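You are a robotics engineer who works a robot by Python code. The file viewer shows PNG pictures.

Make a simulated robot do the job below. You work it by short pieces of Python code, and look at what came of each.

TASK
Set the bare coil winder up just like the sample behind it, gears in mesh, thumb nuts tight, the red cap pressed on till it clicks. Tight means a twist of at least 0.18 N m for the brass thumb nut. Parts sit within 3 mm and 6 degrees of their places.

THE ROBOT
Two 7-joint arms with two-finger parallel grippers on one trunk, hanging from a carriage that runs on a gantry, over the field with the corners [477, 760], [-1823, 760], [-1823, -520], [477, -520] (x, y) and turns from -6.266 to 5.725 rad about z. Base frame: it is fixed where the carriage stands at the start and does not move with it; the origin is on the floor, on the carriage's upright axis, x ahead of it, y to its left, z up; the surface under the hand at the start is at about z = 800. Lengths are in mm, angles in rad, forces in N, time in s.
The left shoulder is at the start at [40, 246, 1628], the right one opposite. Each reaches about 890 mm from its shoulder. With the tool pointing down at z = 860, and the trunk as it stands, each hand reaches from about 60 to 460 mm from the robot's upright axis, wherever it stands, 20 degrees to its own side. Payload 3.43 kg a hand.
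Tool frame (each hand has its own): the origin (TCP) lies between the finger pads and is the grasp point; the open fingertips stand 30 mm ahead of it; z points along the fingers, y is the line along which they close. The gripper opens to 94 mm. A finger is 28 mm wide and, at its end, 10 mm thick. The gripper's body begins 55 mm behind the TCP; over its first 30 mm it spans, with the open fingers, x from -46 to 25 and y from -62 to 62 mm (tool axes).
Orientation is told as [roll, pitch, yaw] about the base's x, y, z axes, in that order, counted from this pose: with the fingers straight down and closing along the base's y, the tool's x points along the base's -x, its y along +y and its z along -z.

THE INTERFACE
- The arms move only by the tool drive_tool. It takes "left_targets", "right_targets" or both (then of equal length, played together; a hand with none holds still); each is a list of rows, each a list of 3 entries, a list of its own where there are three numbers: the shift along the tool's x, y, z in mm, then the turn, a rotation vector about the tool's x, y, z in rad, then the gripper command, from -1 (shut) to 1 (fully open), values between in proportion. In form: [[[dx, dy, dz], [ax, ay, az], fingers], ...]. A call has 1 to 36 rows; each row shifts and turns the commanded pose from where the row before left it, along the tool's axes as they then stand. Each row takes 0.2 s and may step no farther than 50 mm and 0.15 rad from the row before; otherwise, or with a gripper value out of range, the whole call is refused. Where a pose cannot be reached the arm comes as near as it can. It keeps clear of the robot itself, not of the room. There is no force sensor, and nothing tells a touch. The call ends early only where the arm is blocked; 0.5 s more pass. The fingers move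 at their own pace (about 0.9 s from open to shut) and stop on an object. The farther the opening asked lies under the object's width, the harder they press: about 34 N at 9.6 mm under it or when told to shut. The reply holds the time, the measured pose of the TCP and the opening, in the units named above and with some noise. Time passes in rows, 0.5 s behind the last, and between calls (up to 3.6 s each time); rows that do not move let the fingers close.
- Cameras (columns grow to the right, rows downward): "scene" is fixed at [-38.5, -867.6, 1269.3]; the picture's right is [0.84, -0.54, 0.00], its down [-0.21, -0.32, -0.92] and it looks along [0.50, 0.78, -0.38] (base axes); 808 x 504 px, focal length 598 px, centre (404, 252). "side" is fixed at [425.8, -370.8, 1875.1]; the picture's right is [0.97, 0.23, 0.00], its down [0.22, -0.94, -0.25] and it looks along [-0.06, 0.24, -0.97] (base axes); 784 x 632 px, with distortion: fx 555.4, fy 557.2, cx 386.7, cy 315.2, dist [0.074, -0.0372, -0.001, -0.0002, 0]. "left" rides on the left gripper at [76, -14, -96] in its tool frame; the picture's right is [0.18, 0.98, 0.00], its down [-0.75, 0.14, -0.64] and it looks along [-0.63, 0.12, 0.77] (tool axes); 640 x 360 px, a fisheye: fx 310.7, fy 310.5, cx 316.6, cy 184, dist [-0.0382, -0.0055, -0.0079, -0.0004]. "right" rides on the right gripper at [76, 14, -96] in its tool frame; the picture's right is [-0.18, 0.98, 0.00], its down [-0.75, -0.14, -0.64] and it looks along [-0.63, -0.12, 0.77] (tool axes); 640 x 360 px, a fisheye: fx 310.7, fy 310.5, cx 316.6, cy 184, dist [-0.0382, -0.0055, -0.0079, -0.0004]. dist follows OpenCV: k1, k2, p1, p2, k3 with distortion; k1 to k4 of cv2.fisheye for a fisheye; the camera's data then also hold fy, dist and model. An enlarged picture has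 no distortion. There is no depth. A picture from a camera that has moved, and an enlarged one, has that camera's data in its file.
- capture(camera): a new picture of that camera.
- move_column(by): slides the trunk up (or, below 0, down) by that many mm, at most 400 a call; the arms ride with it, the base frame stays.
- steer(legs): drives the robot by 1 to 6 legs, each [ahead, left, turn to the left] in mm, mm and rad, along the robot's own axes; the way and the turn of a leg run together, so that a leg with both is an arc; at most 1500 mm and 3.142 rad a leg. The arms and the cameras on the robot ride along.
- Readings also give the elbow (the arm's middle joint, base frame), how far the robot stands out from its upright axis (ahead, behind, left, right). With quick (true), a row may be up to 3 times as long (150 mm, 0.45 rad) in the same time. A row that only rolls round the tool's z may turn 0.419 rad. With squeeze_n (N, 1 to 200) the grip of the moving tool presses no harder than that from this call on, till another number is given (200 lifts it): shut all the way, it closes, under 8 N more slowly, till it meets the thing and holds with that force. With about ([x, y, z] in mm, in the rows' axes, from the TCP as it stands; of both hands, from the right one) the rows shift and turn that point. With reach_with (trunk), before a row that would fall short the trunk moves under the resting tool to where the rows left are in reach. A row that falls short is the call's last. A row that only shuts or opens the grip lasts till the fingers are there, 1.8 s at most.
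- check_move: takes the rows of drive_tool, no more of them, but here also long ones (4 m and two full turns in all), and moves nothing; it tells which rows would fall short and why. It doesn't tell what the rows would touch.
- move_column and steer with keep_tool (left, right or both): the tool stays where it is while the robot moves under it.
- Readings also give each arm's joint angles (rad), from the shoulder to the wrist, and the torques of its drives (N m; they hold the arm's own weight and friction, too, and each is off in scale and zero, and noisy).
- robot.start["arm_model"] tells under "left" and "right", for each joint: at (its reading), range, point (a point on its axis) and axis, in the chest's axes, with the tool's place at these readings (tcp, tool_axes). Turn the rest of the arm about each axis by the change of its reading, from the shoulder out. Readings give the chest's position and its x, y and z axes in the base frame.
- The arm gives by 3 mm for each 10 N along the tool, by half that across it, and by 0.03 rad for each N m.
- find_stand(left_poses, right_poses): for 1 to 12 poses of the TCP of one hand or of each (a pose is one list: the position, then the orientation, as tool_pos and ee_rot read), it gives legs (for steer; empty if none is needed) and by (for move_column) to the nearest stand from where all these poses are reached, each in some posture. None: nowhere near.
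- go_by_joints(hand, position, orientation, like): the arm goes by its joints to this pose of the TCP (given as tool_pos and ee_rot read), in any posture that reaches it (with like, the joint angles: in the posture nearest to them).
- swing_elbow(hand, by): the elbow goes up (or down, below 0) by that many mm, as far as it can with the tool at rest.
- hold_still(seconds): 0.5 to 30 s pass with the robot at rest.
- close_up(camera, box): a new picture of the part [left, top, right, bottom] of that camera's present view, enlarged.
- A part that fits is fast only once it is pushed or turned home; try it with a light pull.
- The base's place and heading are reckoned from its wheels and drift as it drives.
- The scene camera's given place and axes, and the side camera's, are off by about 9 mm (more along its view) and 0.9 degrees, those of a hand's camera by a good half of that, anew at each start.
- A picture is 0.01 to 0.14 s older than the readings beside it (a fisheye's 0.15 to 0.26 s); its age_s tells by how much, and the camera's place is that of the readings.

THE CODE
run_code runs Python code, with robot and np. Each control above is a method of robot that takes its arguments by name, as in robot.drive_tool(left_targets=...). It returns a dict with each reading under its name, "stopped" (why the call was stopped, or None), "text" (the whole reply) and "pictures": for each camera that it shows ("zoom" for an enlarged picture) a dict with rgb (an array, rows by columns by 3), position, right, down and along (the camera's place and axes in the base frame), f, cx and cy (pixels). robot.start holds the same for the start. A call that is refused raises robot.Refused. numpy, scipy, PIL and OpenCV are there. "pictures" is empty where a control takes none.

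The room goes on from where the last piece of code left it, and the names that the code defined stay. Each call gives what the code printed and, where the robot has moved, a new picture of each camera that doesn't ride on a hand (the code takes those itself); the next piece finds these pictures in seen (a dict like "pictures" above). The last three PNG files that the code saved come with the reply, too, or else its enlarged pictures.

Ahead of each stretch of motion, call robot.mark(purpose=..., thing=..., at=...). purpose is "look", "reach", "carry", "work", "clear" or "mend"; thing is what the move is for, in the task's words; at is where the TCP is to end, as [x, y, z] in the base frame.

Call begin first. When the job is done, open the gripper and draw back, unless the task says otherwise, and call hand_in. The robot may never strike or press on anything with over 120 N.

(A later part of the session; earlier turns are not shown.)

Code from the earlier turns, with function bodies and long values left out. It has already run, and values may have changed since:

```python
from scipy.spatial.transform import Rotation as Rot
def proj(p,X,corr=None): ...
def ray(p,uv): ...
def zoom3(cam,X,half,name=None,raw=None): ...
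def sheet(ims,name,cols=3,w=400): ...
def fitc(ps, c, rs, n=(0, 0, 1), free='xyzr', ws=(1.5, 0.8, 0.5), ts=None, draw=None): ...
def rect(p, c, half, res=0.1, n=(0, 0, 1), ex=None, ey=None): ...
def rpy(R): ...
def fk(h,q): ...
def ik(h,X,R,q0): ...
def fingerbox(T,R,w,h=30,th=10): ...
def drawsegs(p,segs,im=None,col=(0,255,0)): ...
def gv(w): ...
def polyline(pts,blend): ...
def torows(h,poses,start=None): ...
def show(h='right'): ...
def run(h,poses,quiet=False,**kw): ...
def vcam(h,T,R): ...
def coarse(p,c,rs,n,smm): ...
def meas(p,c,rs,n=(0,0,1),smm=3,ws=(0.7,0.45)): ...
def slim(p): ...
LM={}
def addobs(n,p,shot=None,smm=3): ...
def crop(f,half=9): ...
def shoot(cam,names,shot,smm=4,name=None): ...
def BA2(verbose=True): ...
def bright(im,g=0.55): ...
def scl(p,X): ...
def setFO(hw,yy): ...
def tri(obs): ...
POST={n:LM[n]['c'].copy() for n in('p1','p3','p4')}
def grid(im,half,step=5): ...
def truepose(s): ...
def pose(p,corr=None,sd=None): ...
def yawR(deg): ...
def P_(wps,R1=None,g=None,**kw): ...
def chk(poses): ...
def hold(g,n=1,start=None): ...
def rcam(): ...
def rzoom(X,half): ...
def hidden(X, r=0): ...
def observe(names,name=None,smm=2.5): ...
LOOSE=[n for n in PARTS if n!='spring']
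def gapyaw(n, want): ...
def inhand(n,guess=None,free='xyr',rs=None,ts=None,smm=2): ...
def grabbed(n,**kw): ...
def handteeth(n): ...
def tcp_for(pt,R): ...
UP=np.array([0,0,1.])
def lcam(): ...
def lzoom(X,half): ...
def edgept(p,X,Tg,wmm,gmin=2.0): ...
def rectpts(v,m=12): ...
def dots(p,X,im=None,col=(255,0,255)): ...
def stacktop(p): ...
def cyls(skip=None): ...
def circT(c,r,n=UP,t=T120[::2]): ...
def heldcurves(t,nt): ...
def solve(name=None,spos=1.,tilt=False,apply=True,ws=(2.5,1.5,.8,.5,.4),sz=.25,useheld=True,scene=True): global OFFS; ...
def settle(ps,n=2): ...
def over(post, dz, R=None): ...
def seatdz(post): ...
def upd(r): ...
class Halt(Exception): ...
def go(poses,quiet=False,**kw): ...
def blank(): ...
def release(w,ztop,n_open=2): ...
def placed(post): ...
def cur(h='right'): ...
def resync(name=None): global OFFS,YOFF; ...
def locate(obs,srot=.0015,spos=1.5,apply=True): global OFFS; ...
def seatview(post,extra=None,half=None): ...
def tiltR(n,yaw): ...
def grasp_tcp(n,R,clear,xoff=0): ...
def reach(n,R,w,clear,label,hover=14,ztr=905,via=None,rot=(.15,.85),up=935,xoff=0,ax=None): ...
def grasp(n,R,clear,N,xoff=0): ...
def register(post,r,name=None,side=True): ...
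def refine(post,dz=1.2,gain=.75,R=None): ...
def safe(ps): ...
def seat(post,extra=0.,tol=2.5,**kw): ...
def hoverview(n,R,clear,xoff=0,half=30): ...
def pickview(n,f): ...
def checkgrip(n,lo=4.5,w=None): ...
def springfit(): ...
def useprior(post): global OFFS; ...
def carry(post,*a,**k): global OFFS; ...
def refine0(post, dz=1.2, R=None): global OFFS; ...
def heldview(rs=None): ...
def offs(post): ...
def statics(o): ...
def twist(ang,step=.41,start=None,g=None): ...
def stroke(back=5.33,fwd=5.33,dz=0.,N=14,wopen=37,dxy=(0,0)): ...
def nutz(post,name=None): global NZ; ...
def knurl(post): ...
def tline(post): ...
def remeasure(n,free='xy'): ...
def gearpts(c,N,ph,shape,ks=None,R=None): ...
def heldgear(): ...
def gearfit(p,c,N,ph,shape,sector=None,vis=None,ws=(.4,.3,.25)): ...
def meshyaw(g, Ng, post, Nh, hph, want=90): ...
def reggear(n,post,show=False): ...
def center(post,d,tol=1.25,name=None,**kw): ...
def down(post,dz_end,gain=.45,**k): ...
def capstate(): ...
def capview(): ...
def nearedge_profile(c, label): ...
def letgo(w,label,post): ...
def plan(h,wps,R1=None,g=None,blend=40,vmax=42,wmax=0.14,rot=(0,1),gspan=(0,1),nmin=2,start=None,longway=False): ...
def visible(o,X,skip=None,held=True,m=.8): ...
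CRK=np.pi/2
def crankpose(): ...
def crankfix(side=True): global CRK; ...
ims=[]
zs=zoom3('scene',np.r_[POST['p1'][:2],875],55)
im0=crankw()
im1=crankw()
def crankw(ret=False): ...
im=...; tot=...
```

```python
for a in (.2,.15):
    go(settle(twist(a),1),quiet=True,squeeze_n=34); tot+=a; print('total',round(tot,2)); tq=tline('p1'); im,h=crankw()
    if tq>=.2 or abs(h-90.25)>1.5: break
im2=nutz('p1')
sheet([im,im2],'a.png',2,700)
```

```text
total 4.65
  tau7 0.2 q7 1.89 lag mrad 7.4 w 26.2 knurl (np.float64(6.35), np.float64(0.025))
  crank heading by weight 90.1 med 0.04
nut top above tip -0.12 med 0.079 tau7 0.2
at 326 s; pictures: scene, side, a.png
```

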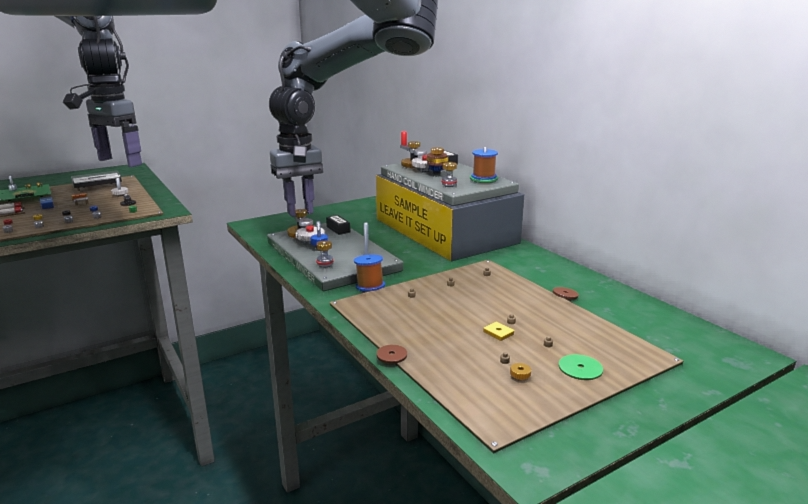

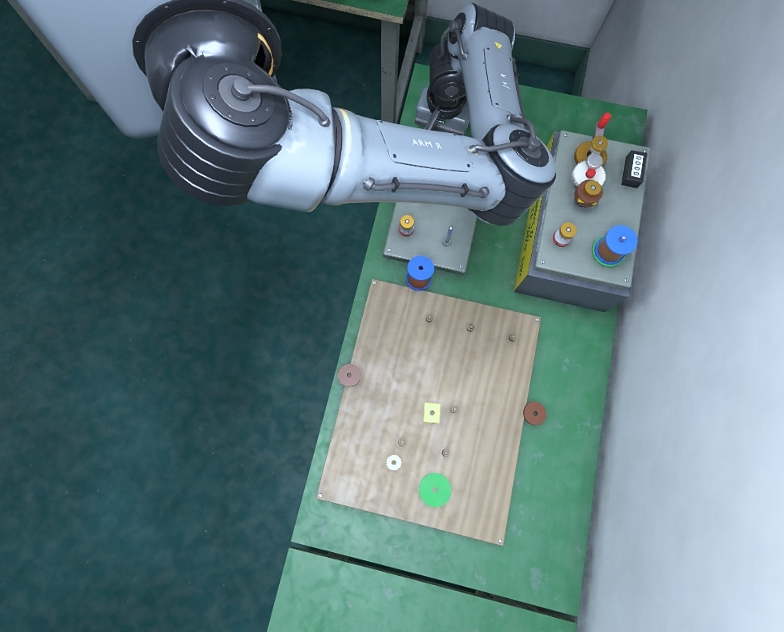

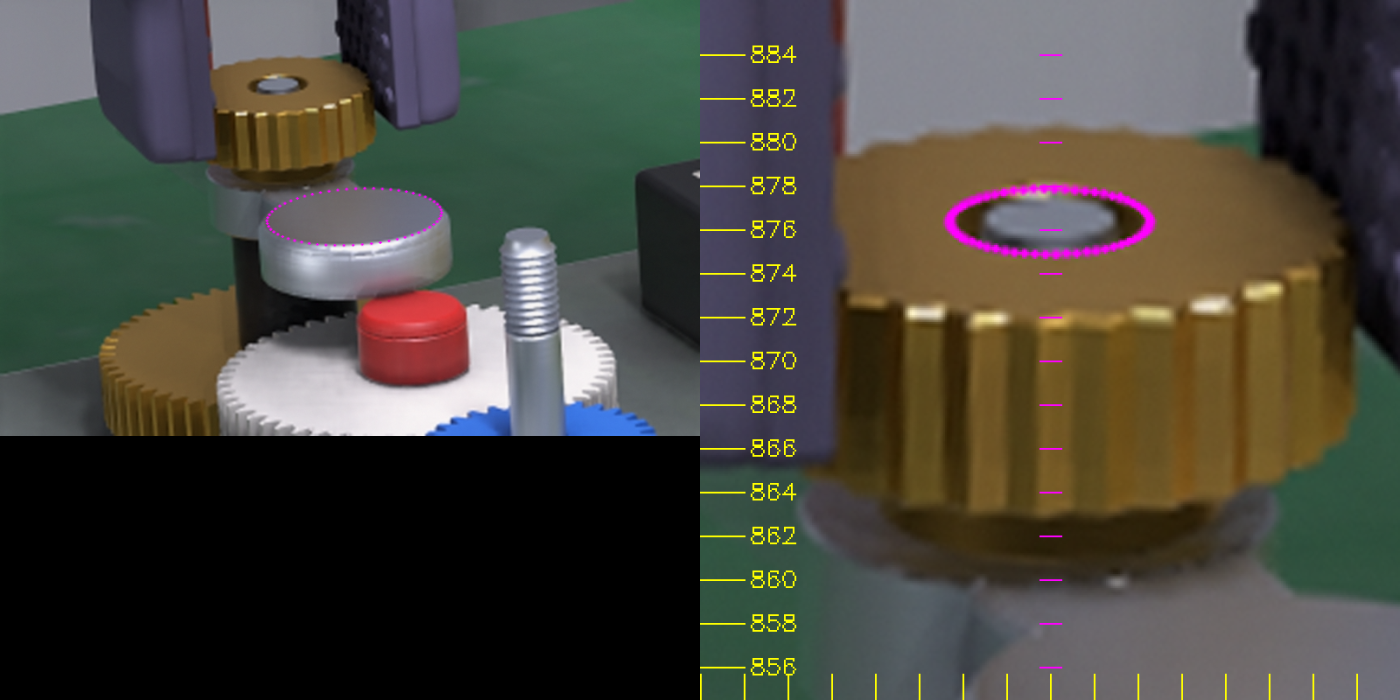

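```python
go(settle(twist(.12),1),quiet=True,squeeze_n=34); tq=tline('p1'); im,h=crankw()
assert tq>=.15 and abs(h-90)<2
letgo(35,'brass thumb nut','p1')
Rg=yawR(0)
ps=reach('brownA',Rg,57,0,'brown disc',hover=14,ztr=915,up=965,via=[[365,20,960]]); safe(ps)
go(ps)
obs=observe(LOOSE,'b.png',smm=4); locate(obs,spos=2)
sheet([im,hoverview('brownA',Rg,0,half=36)],'a.png',2,700)
```

```text
tau7 0.31 q7 2.018 lag mrad 8.4 w 26.2 knurl (np.float64(-3.15), np.float64(0.038))
  crank heading by weight 90.1 med 0.04
rows 20 t 331.4 est [ 328.55 -231.34  849.45] read-est [0.55 2.84 0.35] rot [ 2. -0. -4.] w 56.7 
  q [0.764, 1.442, -2.204, 2.093, -0.162, -0.607, 2.199] tau [1.82, 9.3, 0.13, 4.76, -0.15, 0.07, -0.05] chest z 1412.9
locate: dT [-0.64  0.34 -0.39] dR(read) [ 0.01  0.01 -0.  ] vs cmd [ 2.01  0.01 -4.  ] sd [1.04 0.2  1.8 ] {'brownA': 0.0}
  true [ 327.91 -231.    849.06] OFFS [ 0.36 -1.18  1.95]
at 331 s; pictures: scene, side, b.png, a.png
```

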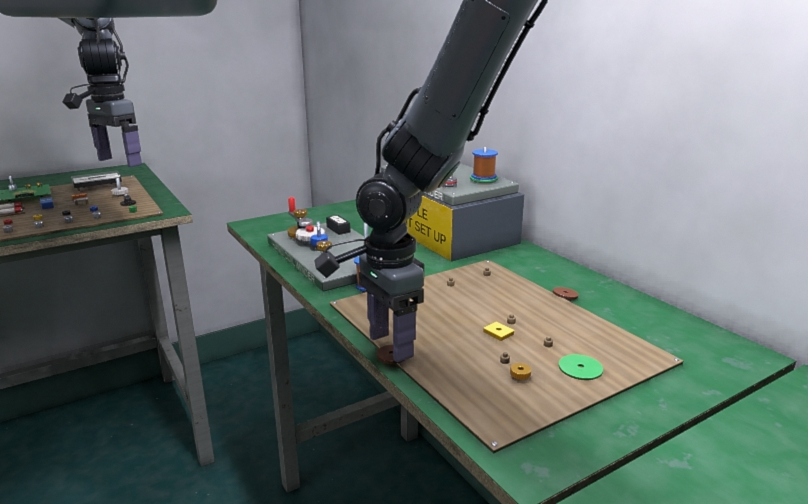

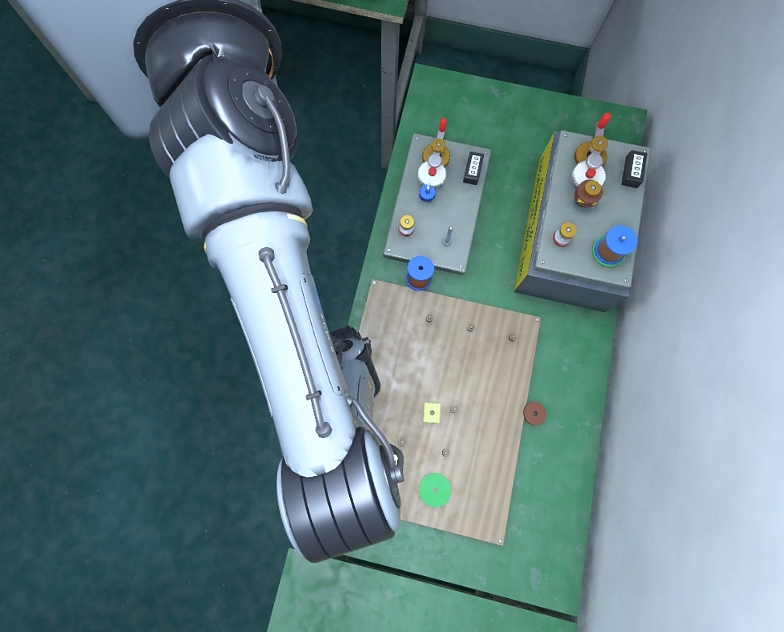

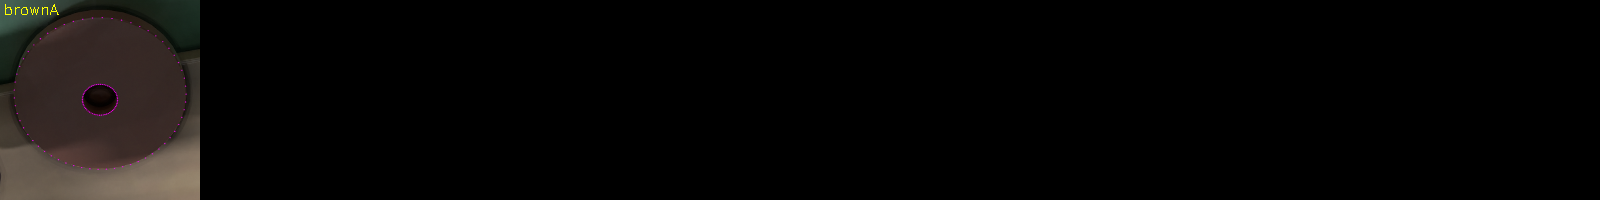

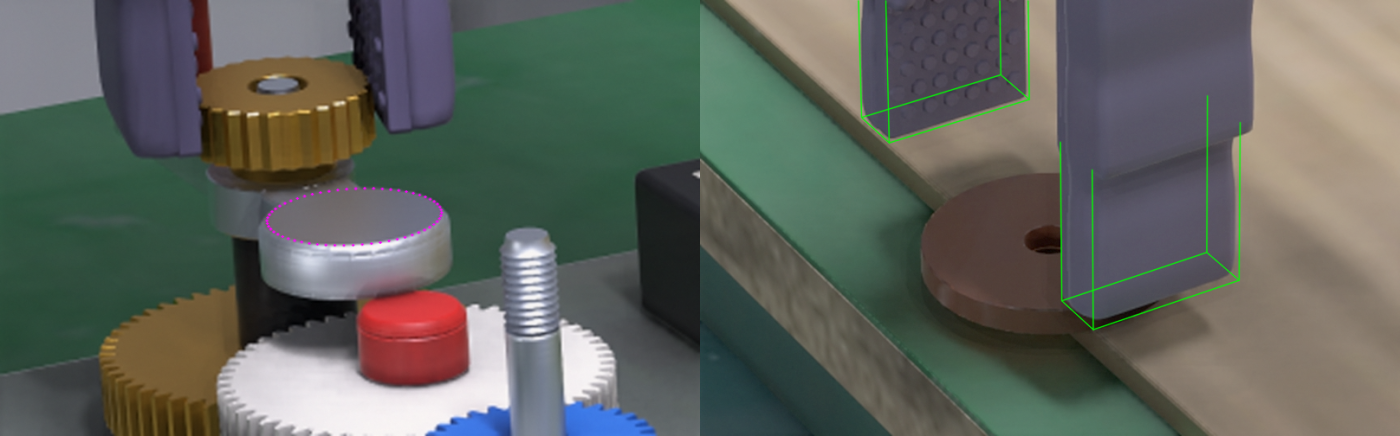

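```python
grasp('brownA',Rg,-.3,10); checkgrip('brownA')
f=grabbed('brownA')
sheet(pickview('brownA',f),'a.png',2,700)
```

```text
rows 5 t 333.9 est [ 328.55 -231.34  835.15] read-est [0.65 0.64 1.75] rot [ 2.  2. -4.] w 42.7 
  q [0.677, 1.407, -2.129, 2.047, -0.15, -0.597, 2.201] tau [1.32, 9.87, 0.48, 4.55, -0.11, 0.08, -0.08] chest z 1413.3
locate: dT [0. 0. 0.] dR(read) [0. 0. 0.] vs cmd [ 2.  2. -4.] sd [0.4 0.4 0.4] {}
  true [ 328.55 -231.34  835.15] OFFS [ 0.36 -1.18  1.95]
in hand brownA [ 0.8  0.2 24.7] r [21.77  4.47] n [-0. -0. -1.] med 0.065 234
at 334 s; pictures: scene, side, a.png
```

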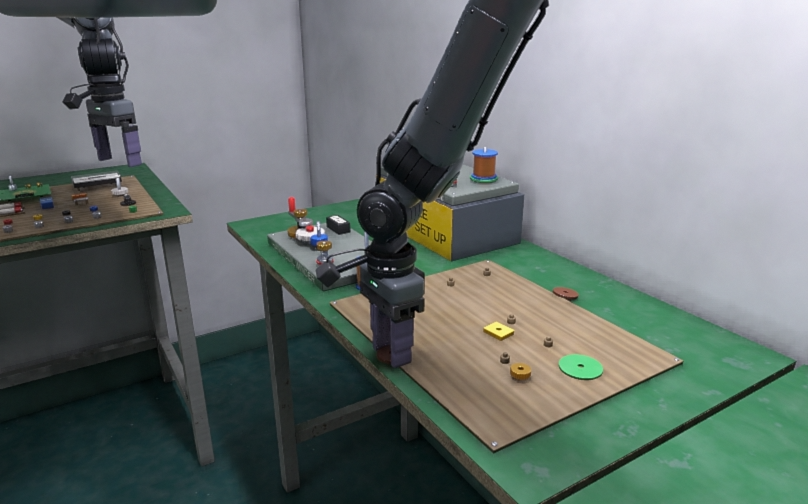

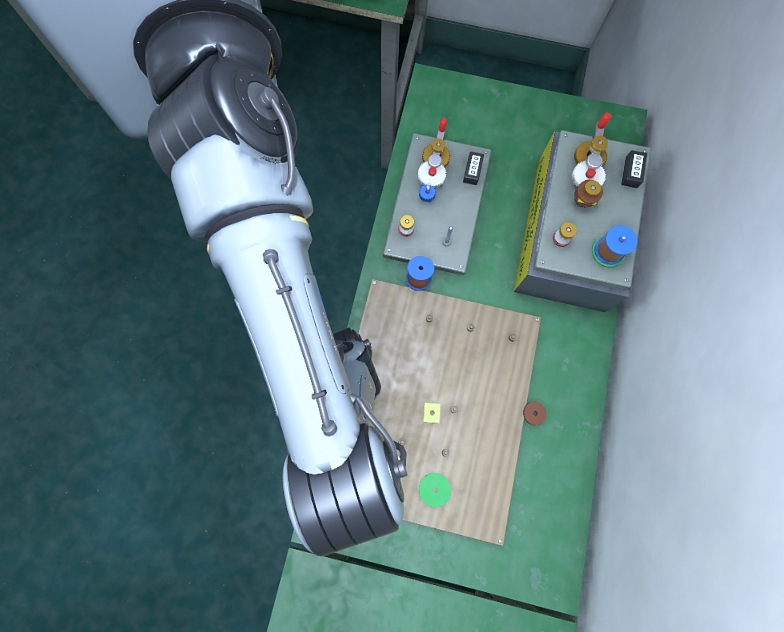

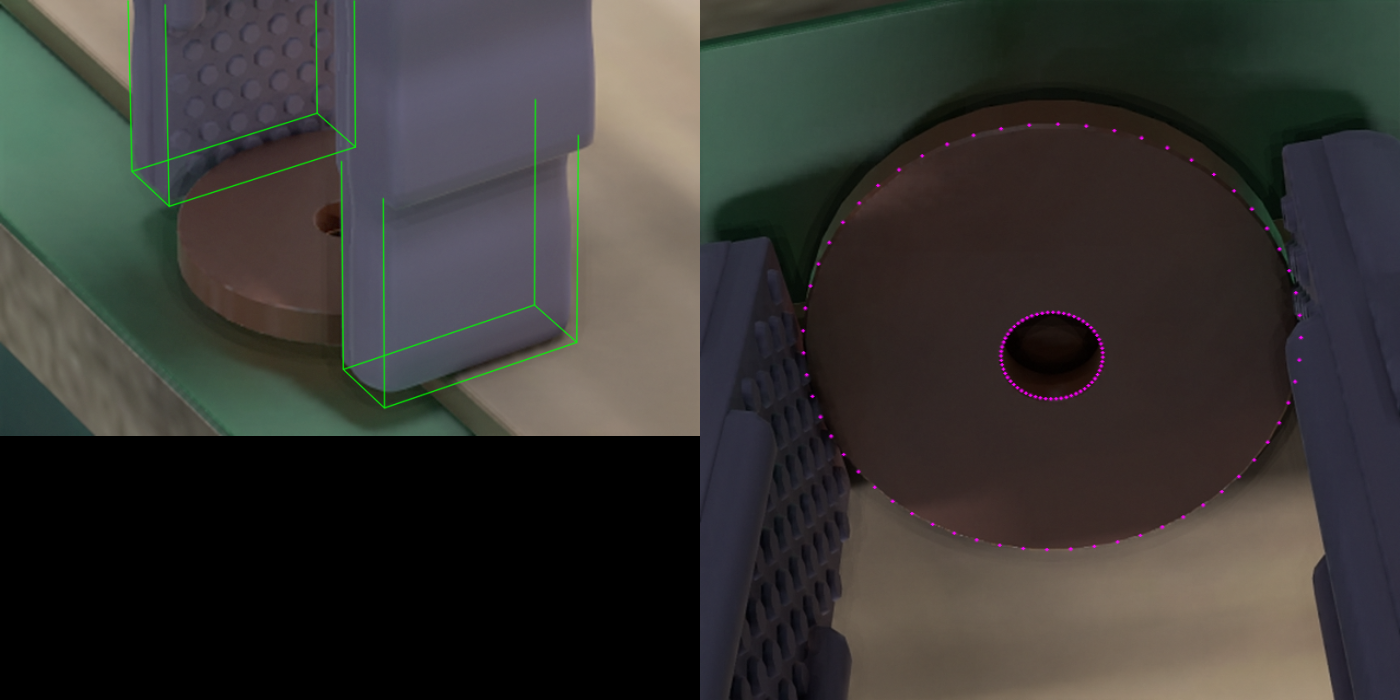

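```python
ps=carry('p3',yawR(90),'brown disc',gap=7,ztr=950,lift=920); safe(ps); go(ps)
d=solve('a.png',spos=1.5,sz=.6,tilt=True)
```

```text
rows 22 t 338.4 est [394.05 159.75 916.26] read-est [0.55 1.15 0.24] rot [-5.   -2.99 -2.79] w 42.7 
  q [1.185, 0.37, -1.902, 1.834, -1.204, -0.469, 1.895] tau [16.31, -0.26, 7.08, 3.8, -0.1, 0.0, -0.07] chest z 1414.8
   right r [21.75  4.45] med 0.04 216; tilt [-0.    0.01  1.  ];   scene r [22.2   4.44] med 0.059 195;
solve dT [0.15 0.41 1.06] sd [0.1  0.08 0.15] rot vs cmd mrad [-3.49 -3.22 -2.38] {'onp3': (40, 40, 0.14), 'shaftp5': (11, 11, 0.02), 'on_brass': (48, 48, 0.05), 'on_white': (25, 25, 0.04)} [ 0.03 -0.02  0.01 -0.05]
  in hand [ 0.14  0.08 25.9 ] bottom - tip of p3 [0.36 0.96 6.86]
at 338 s; pictures: scene, side, a.png
```

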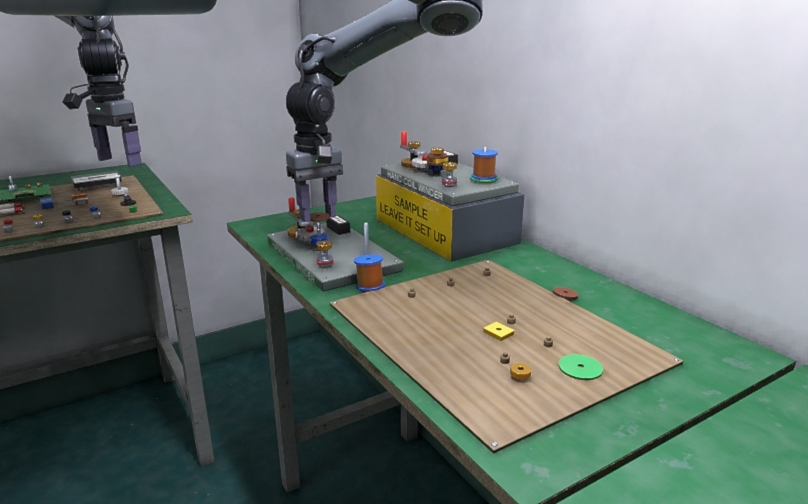

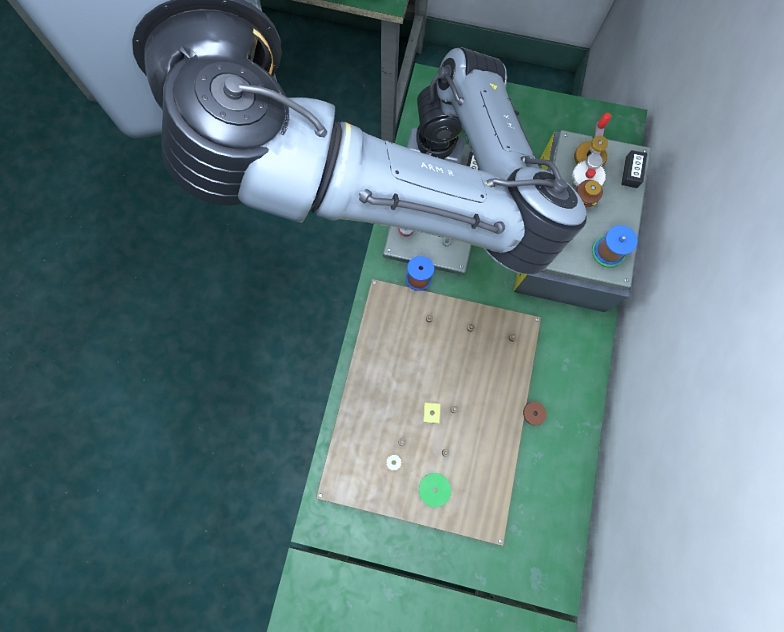

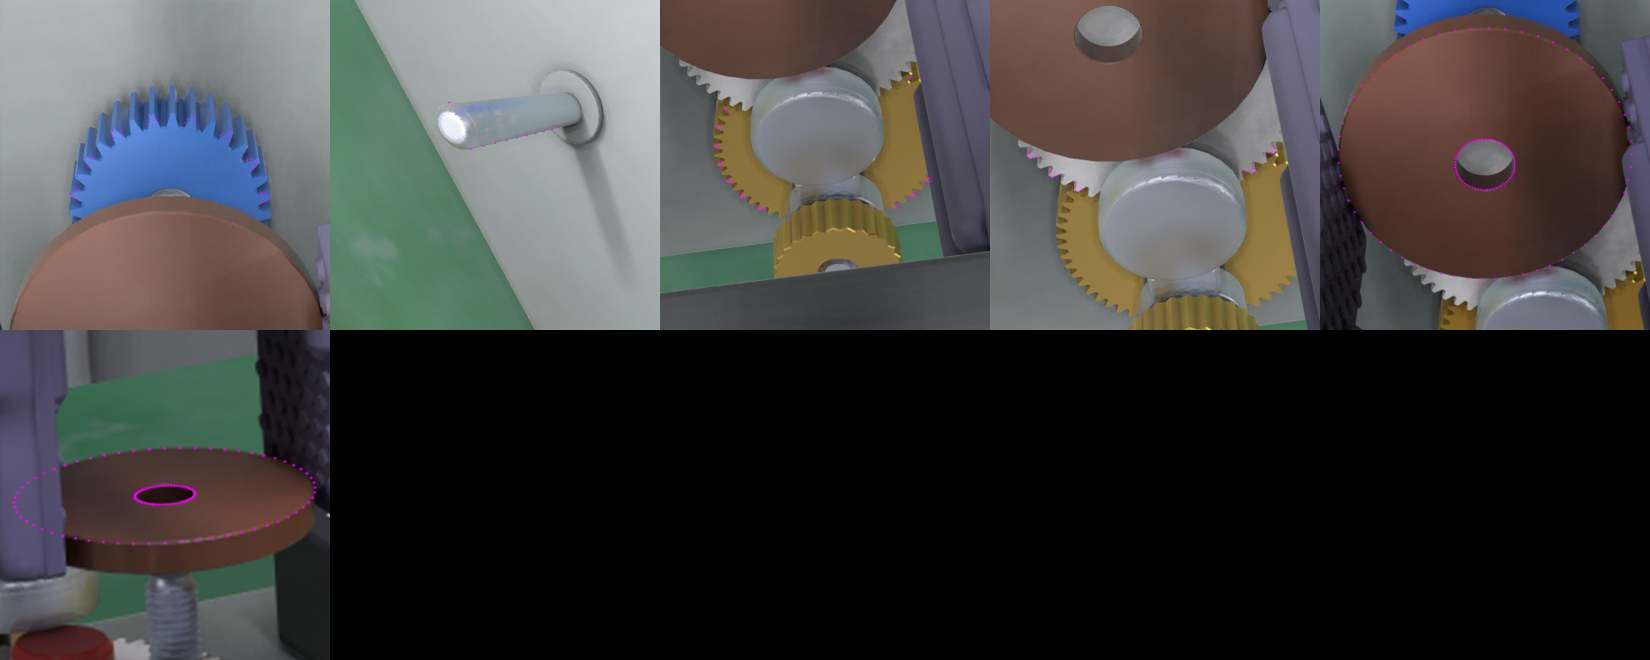

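```python
go(refine0('p3',1.2)); d=solve(None,spos=1.2,sz=.2); d=center('p3',d)
im=seat('p3',0.)
sheet([im]+heldview(),'a.png',3,560)
```

```text
rows 5 t 339.5 est [393.83 159.2  911.66] read-est [0.07 0.9  1.34] rot [-3.   -3.   -2.79] w 42.7 
  q [1.176, 0.37, -1.906, 1.826, -1.194, -0.475, 1.885] tau [16.05, -1.15, 7.1, 3.69, -0.13, 0.06, -0.05] chest z 1414.8
   right r [21.97  4.49] med 0.031 215;   scene r [22.31  4.45] med 0.053 187;
solve dT [0.36 0.3  1.23] sd [0.09 0.07 0.12] rot vs cmd mrad [-3.18 -3.45 -2.62] {'onp3': (35, 35, 0.12), 'onp2': (8, 8, 0.03), 'shaftp5': (13, 14, 0.02), 'on_brass': (45, 46, 0.04), 'on_white': (30, 30, 0.05)} [0.08 0.04 0.09 0.04]
  in hand [ 0.09  0.13 25.8 ] bottom - tip of p3 [0.31 0.37 2.53]
rows 8 t 341.4 est [394.05 159.34 879.3 ] read-est [0.85 0.46 0.2 ] rot [-3.   -3.   -2.79] w 42.7 
  q [1.121, 0.354, -1.932, 1.735, -1.119, -0.501, 1.801] tau [15.4, -0.53, 6.48, 4.08, -0.08, -0.04, -0.11] chest z 1414.8
at 341 s; pictures: scene, side, a.png
```

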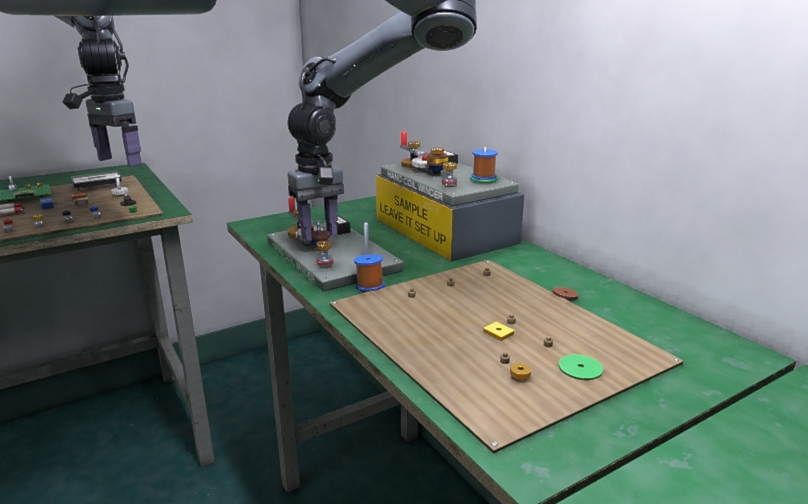

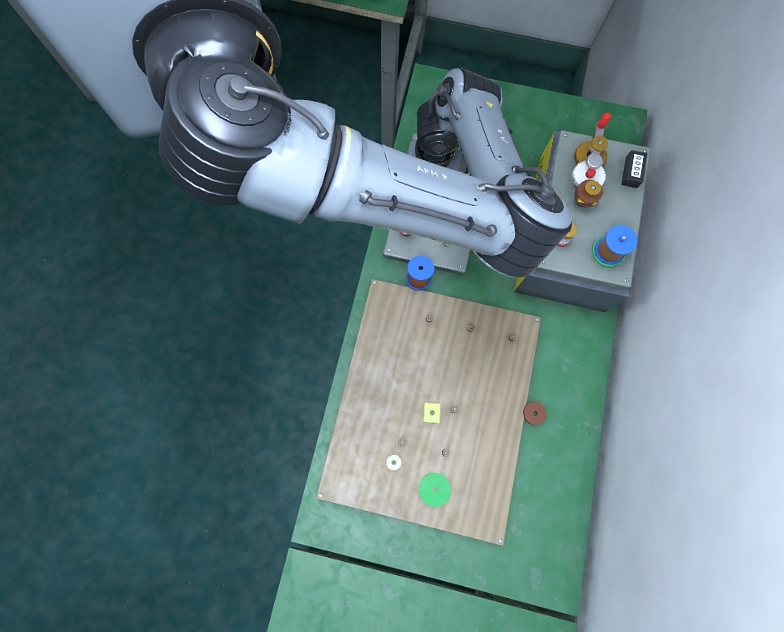

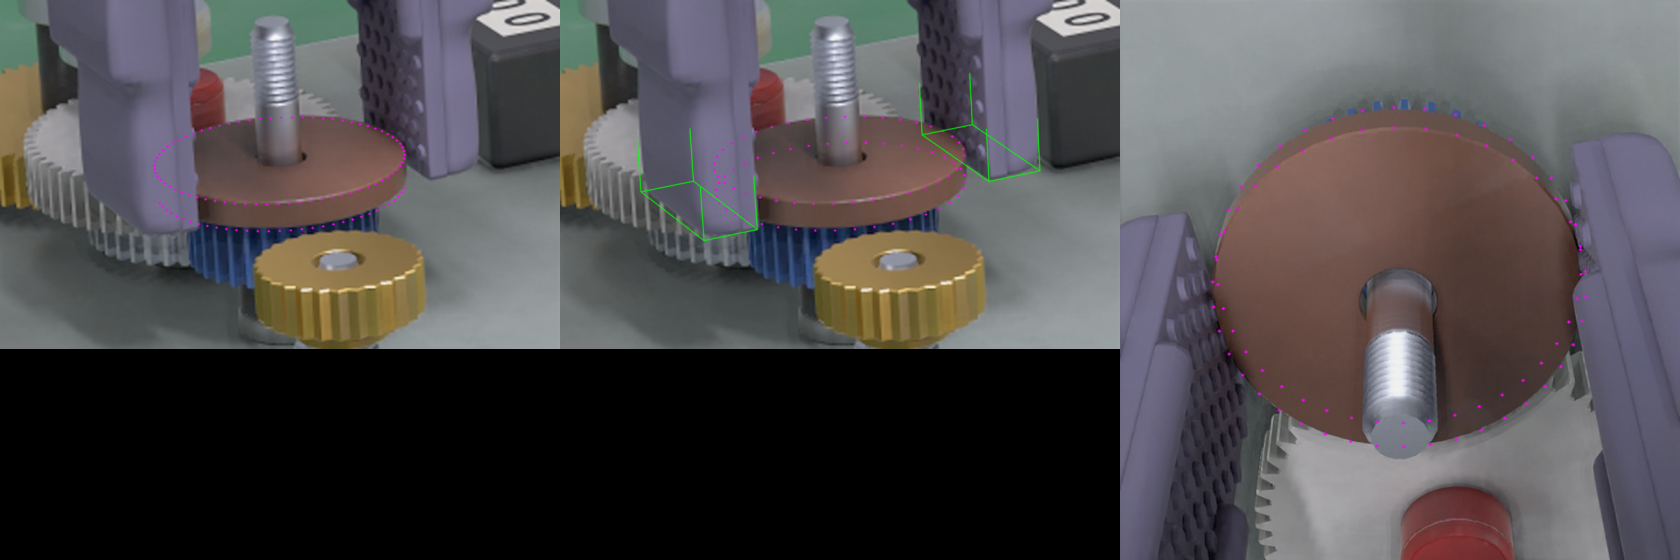

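```python
Y=LM['yellow']['c']; zy=[zoom3('scene',Y,30),zoom3('side',Y,36)]
SO=np.array([280,.4,110.2]); Ys=np.r_[POST['p3'][:2],861.5]+SO
zs=zoom3('scene',Ys-[0,0,4],30)
sheet([rect(zy[0],Y,32,.1),rect(zy[1],Y,32,.1),bright(zs['rgb'],.7)],'a.png',3,620)
```

```text
at 341 s; pictures: a.png
```

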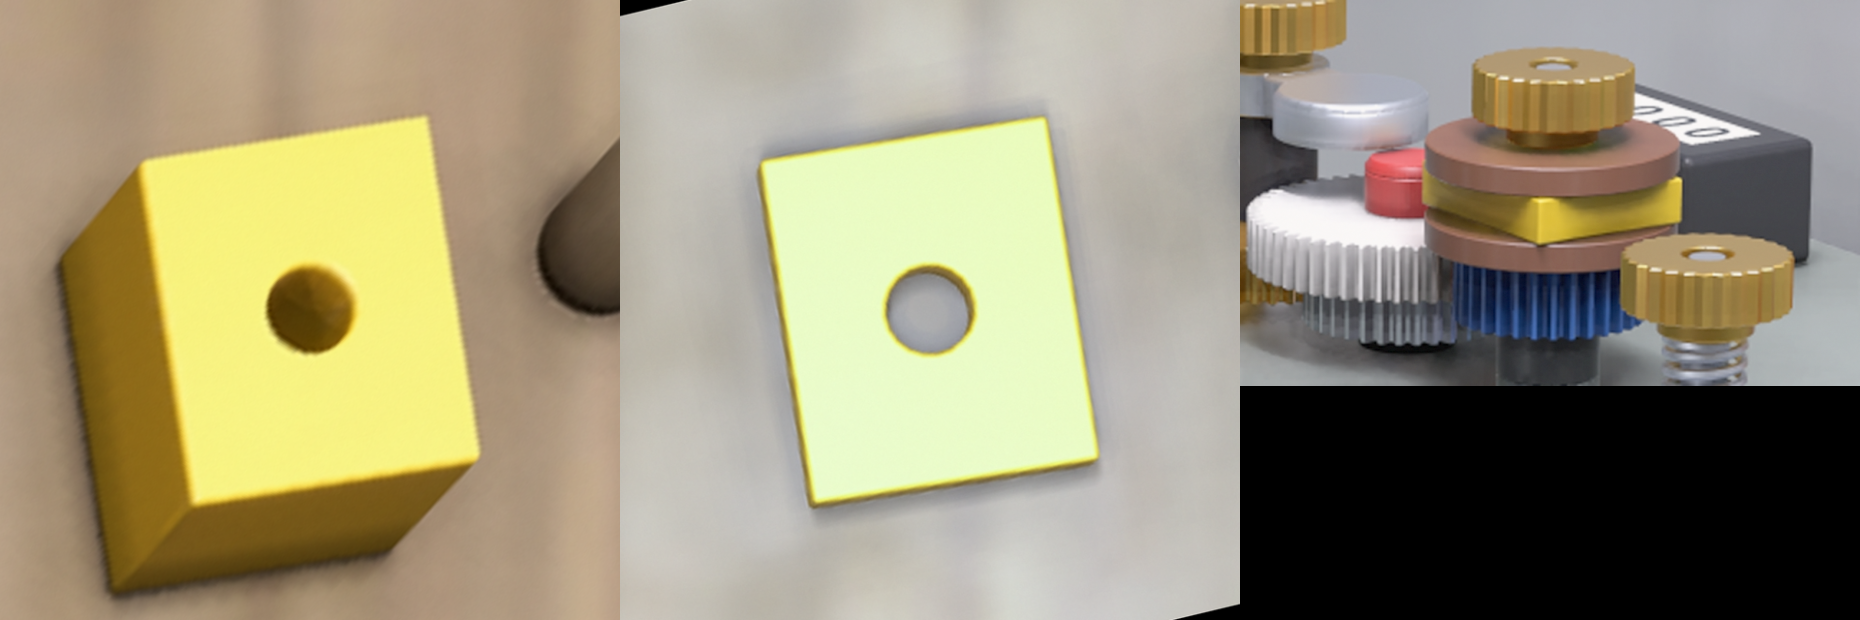

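```python
letgo(54,'brown disc','p3')
Rg=yawR(98.7)
ps=reach('yellow',Rg,38,1.3,'yellow former',hover=20,ztr=915,up=960,via=[[420,20,955]]); safe(ps)
go(ps)
obs=observe(LOOSE,'b.png',smm=4); locate(obs,spos=2)
f=register('p3',21.7)
sheet([hoverview('yellow',Rg,1.3,half=40)]+f['ims'],'a.png',3,600)
```

```text
rows 19 t 346.1 est [ 498.05 -264.3   856.86] read-est [-1.45  0.    1.84] rot [-1.68 -2.27 -5.64] w 37.8 
  q [1.152, 1.44, -2.206, 1.791, -0.538, -0.244, 0.539] tau [6.29, 6.71, 4.06, 1.78, -0.15, -0.05, -0.1] chest z 1412.6
locate: dT [-1.52 -0.4   0.99] dR(read) [ 0.05 -0.21  0.19] vs cmd [-1.63 -2.48 -5.45] sd [0.08 0.18 0.31] {'brownB': 0.0, 'yellow': 0.0}
  true [ 496.52 -264.71  857.85] OFFS [-0.8  -1.01  2.56]
register brownA [ 0.25 -0.07 -0.43] [21.94] 0.048 234
at 346 s; pictures: scene, side, b.png, a.png
```

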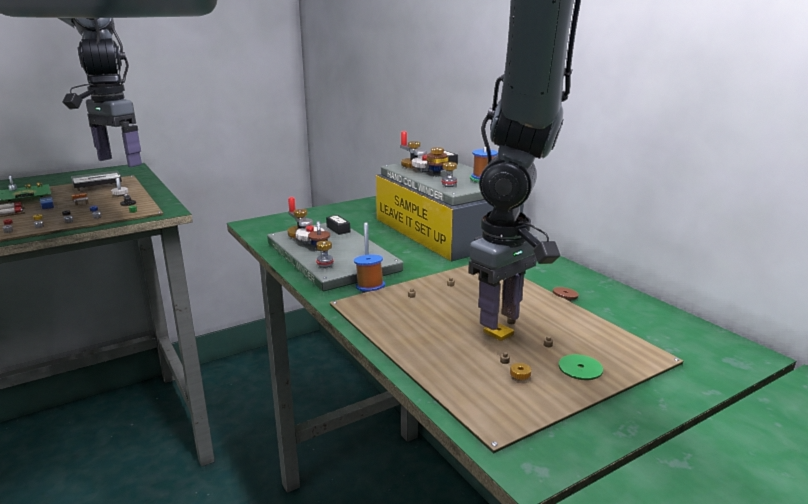

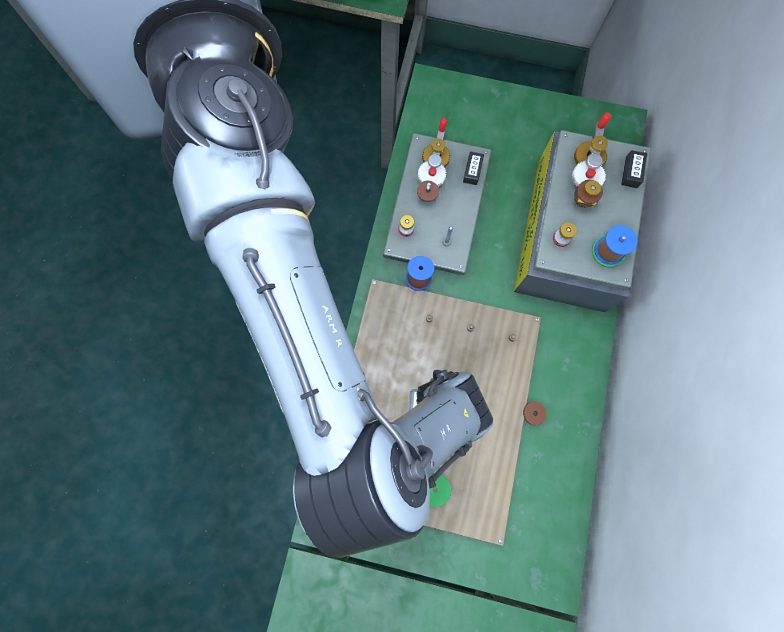

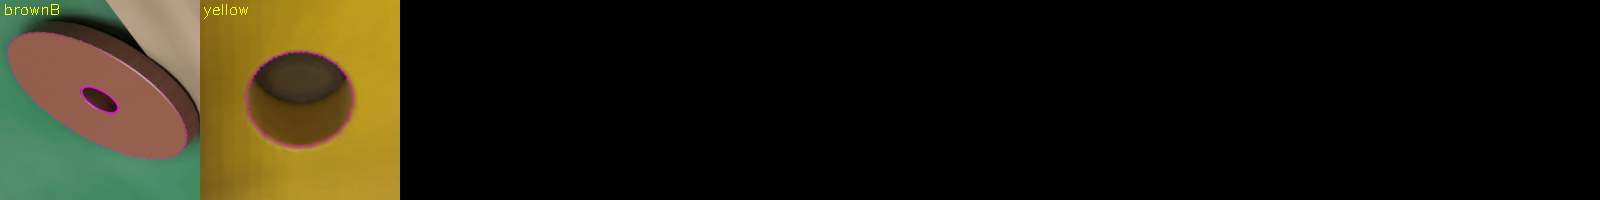

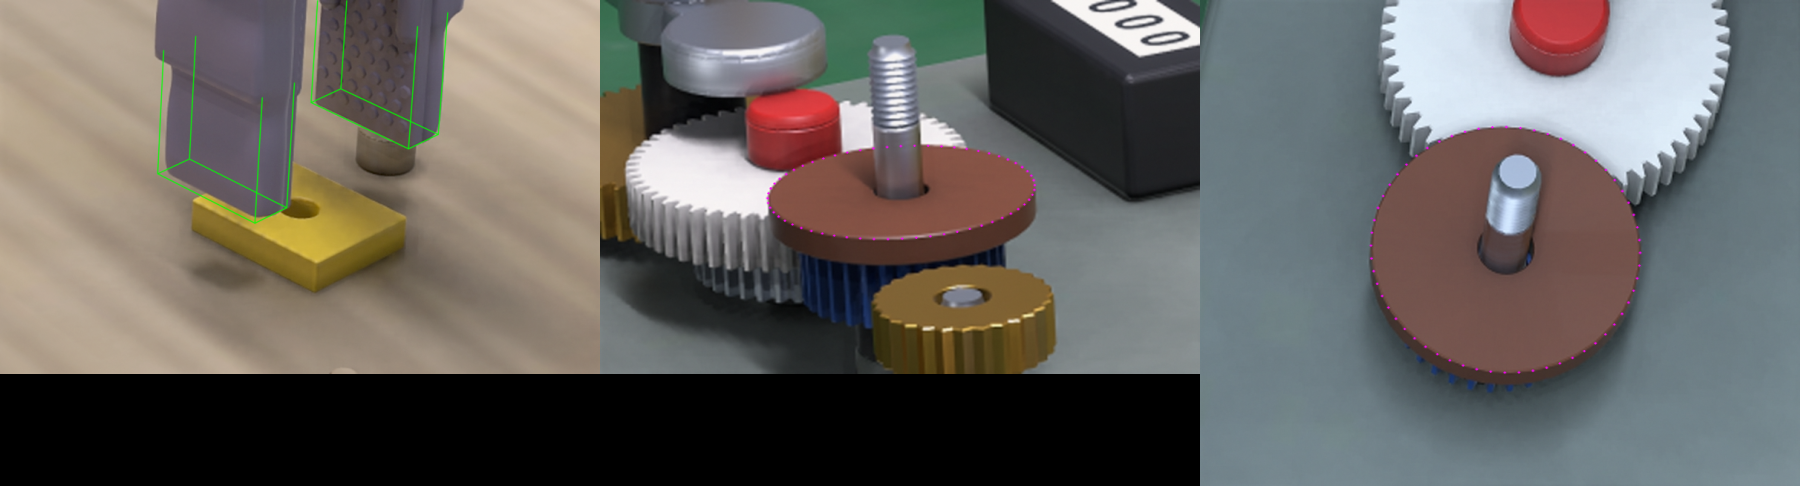

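```python
grasp('yellow',Rg,1.2,12); checkgrip('yellow',w=30)
f=grabbed('yellow')
sheet(pickview('yellow',f),'a.png',2,700)
```

```text
rows 5 t 348.3 est [ 498.05 -264.3   836.76] read-est [ 0.65  1.6  -0.06] rot [-1.68 -2.27 -5.64] w 29.4 
  q [1.101, 1.374, -2.215, 1.724, -0.476, -0.229, 0.555] tau [6.3, 6.68, 3.53, 1.16, -0.13, 0.04, -0.09] chest z 1412.6
locate: dT [-0.01  0.11  0.09] dR(read) [ 0.1  -0.22  0.31] vs cmd [-1.58 -2.5  -5.33] sd [0.33 0.29 0.29] {'brownB': 0.0}
  true [ 498.03 -264.19  836.85] OFFS [-0.82 -0.9   2.64]
in hand yellow [-0.21  0.03 23.29] r [4.66] n [ 0. -0. -1.] med 0.044 120
at 348 s; pictures: scene, side, a.png
```

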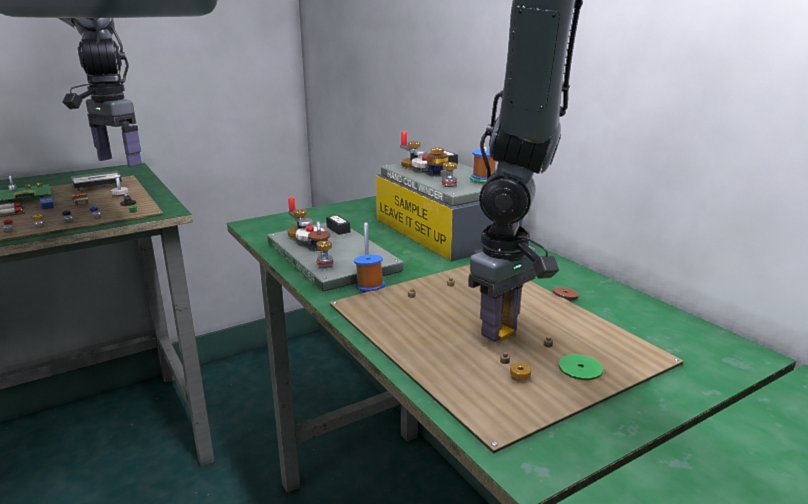

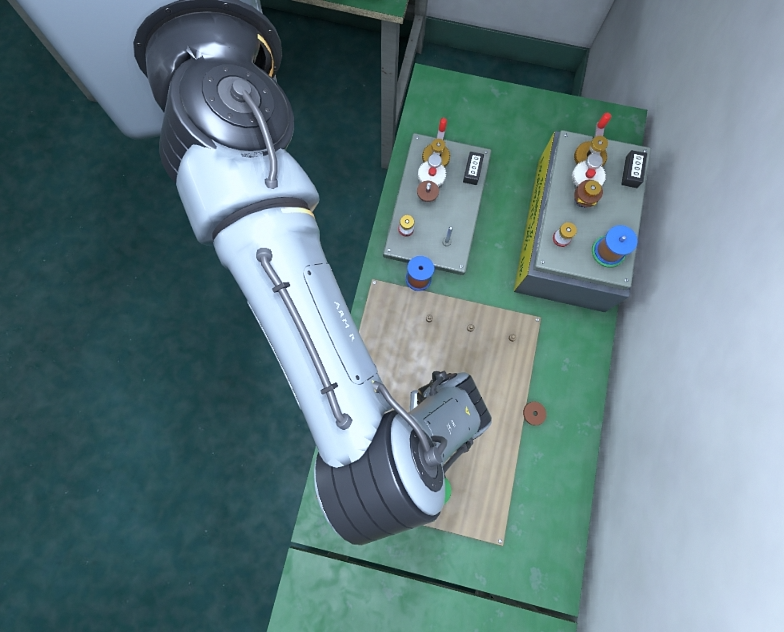

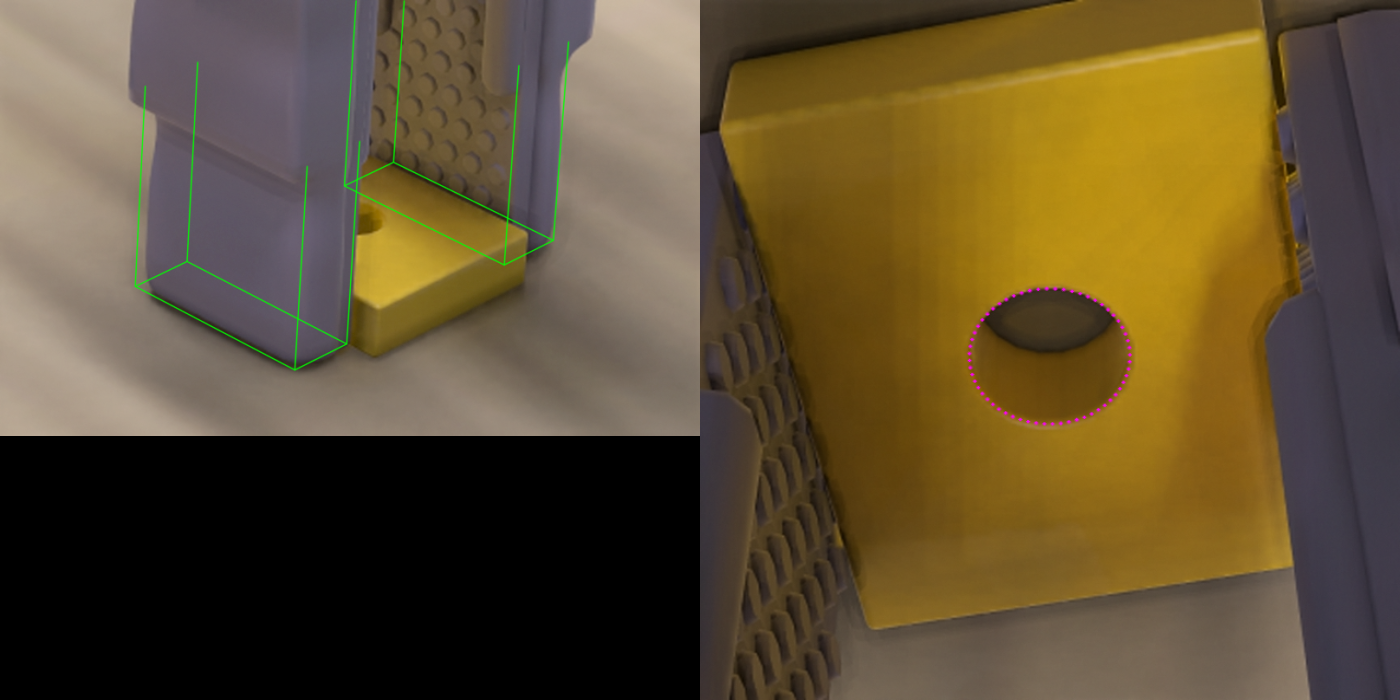

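```python
ps=carry('p3',yawR(90.3),'yellow former',gap=7,ztr=950,lift=925); safe(ps); go(ps)
d=solve('a.png',spos=1.5,sz=.5)
```

```text
rows 19 t 352.2 est [393.89 158.74 917.85] read-est [-1.49 -0.64  1.05] rot [-2.99 -2.01 -1.03] w 29.4 
  q [1.222, 0.365, -1.939, 1.857, -1.182, -0.449, 1.915] tau [16.57, -0.22, 7.17, 3.75, -0.14, 0.1, -0.09] chest z 1412.6
   right r [4.65] med 0.048 120;   scene r [4.52] med 0.023 120;
solve dT [-0.89  0.42  1.17] sd [0.09 0.08 0.16] rot vs cmd mrad [-2.38 -2.2  -0.21] {'onp3': (29, 29, 0.07), 'shaftp5': (10, 11, 0.03), 'on_brass': (33, 33, 0.03)} [0.03 0.02 0.03 0.02]
  in hand [-0.04  0.05 23.08] bottom - tip of p3 [-0.84  0.18  8.38]
at 352 s; pictures: scene, side, a.png
```

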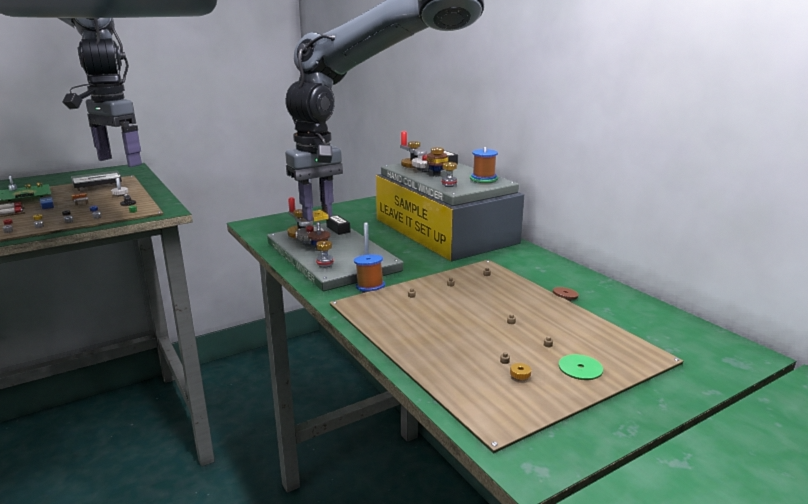

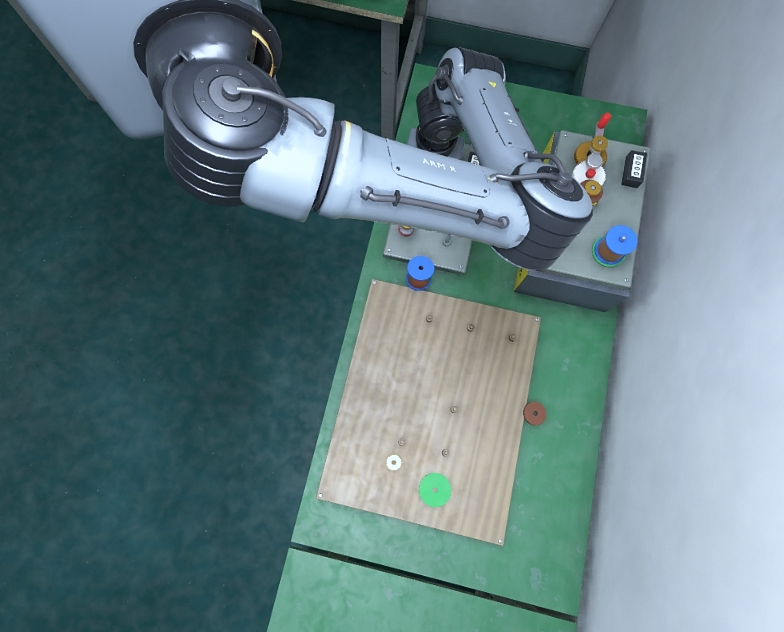

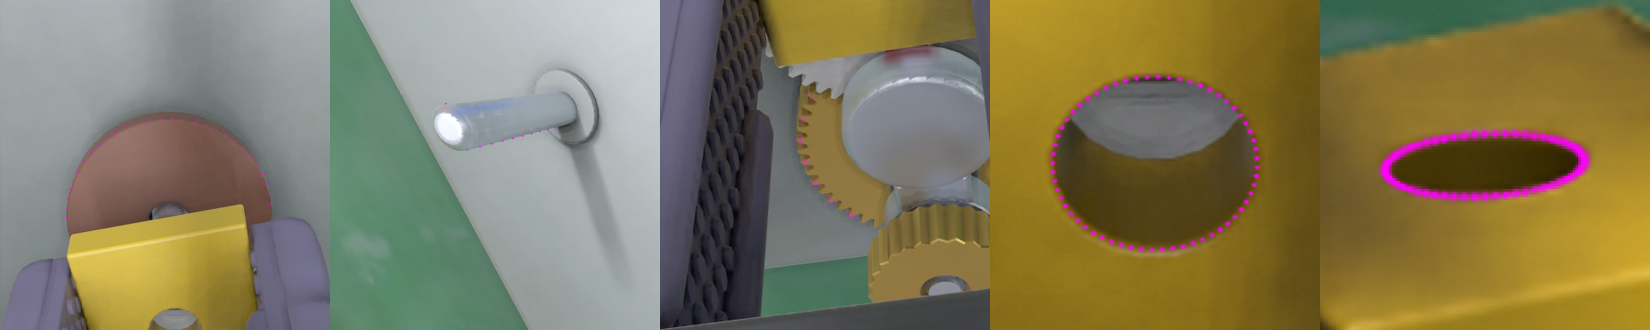

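```python
go(refine0('p3',1.2)); d=solve(None,spos=1.2,sz=.2); d=center('p3',d)
im=seat('p3',-.3)
zs=zoom3('scene',np.r_[POST['p3'][:2],859],28); zr=rzoom(np.r_[POST['p3'][:2],861.2],32)
def boxpts(c,deg,a=15,b=18):
    R=Rot.from_euler('z',deg-90,degrees=True).as_matrix(); s=np.linspace(-1,1,16)
    P=np.vstack([np.c_[s*a,0*s+b],np.c_[s*a,0*s-b],np.c_[0*s+a,s*b],np.c_[0*s-a,s*b]]); return np.array(c)+np.c_[P,np.zeros(len(P))]@R.T
c=np.r_[POST['p3'][:2],861.2]
sheet([dots(zs,np.vstack([boxpts(c,90),boxpts(c-[0,0,8],90)]),bright(zs['rgb'],.7)),dots(zr,boxpts(c,90),bright(zr['rgb'],.7))],'a.png',2,750)
```

```text
rows 5 t 353.3 est [393.83 158.99 911.84] read-est [0.47 0.61 1.46] rot [-3.   -1.01 -1.03] w 29.4 
  q [1.21, 0.36, -1.944, 1.838, -1.168, -0.454, 1.897] tau [16.03, -1.06, 6.99, 3.46, -0.09, 0.03, -0.08] chest z 1412.6
   right r [4.64] med 0.037 120;   scene r [4.54] med 0.023 120;
solve dT [-0.67  0.33  0.78] sd [0.09 0.07 0.12] rot vs cmd mrad [-0.96 -1.03 -0.04] {'onp3': (27, 27, 0.06), 'shaftp5': (13, 13, 0.02), 'on_brass': (32, 32, 0.05), 'on_white': (12, 12, 0.05)} [-0.06 -0.05 -0.08 -0.06]
  in hand [-0.07 -0.04 23.23] bottom - tip of p3 [-0.62  0.41  1.82]
rows 6 t 354.8 est [393.45 159.13 884.43] read-est [ 1.95 -0.53 -0.03] rot [-2.99 -2.01 -1.03] w 29.4 
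  q [1.162, 0.351, -1.965, 1.763, -1.107, -0.476, 1.826] tau [15.76, -1.07, 6.69, 3.11, -0.26, 0.06, -0.04] chest z 1412.6
at 355 s; pictures: scene, side, a.png
```

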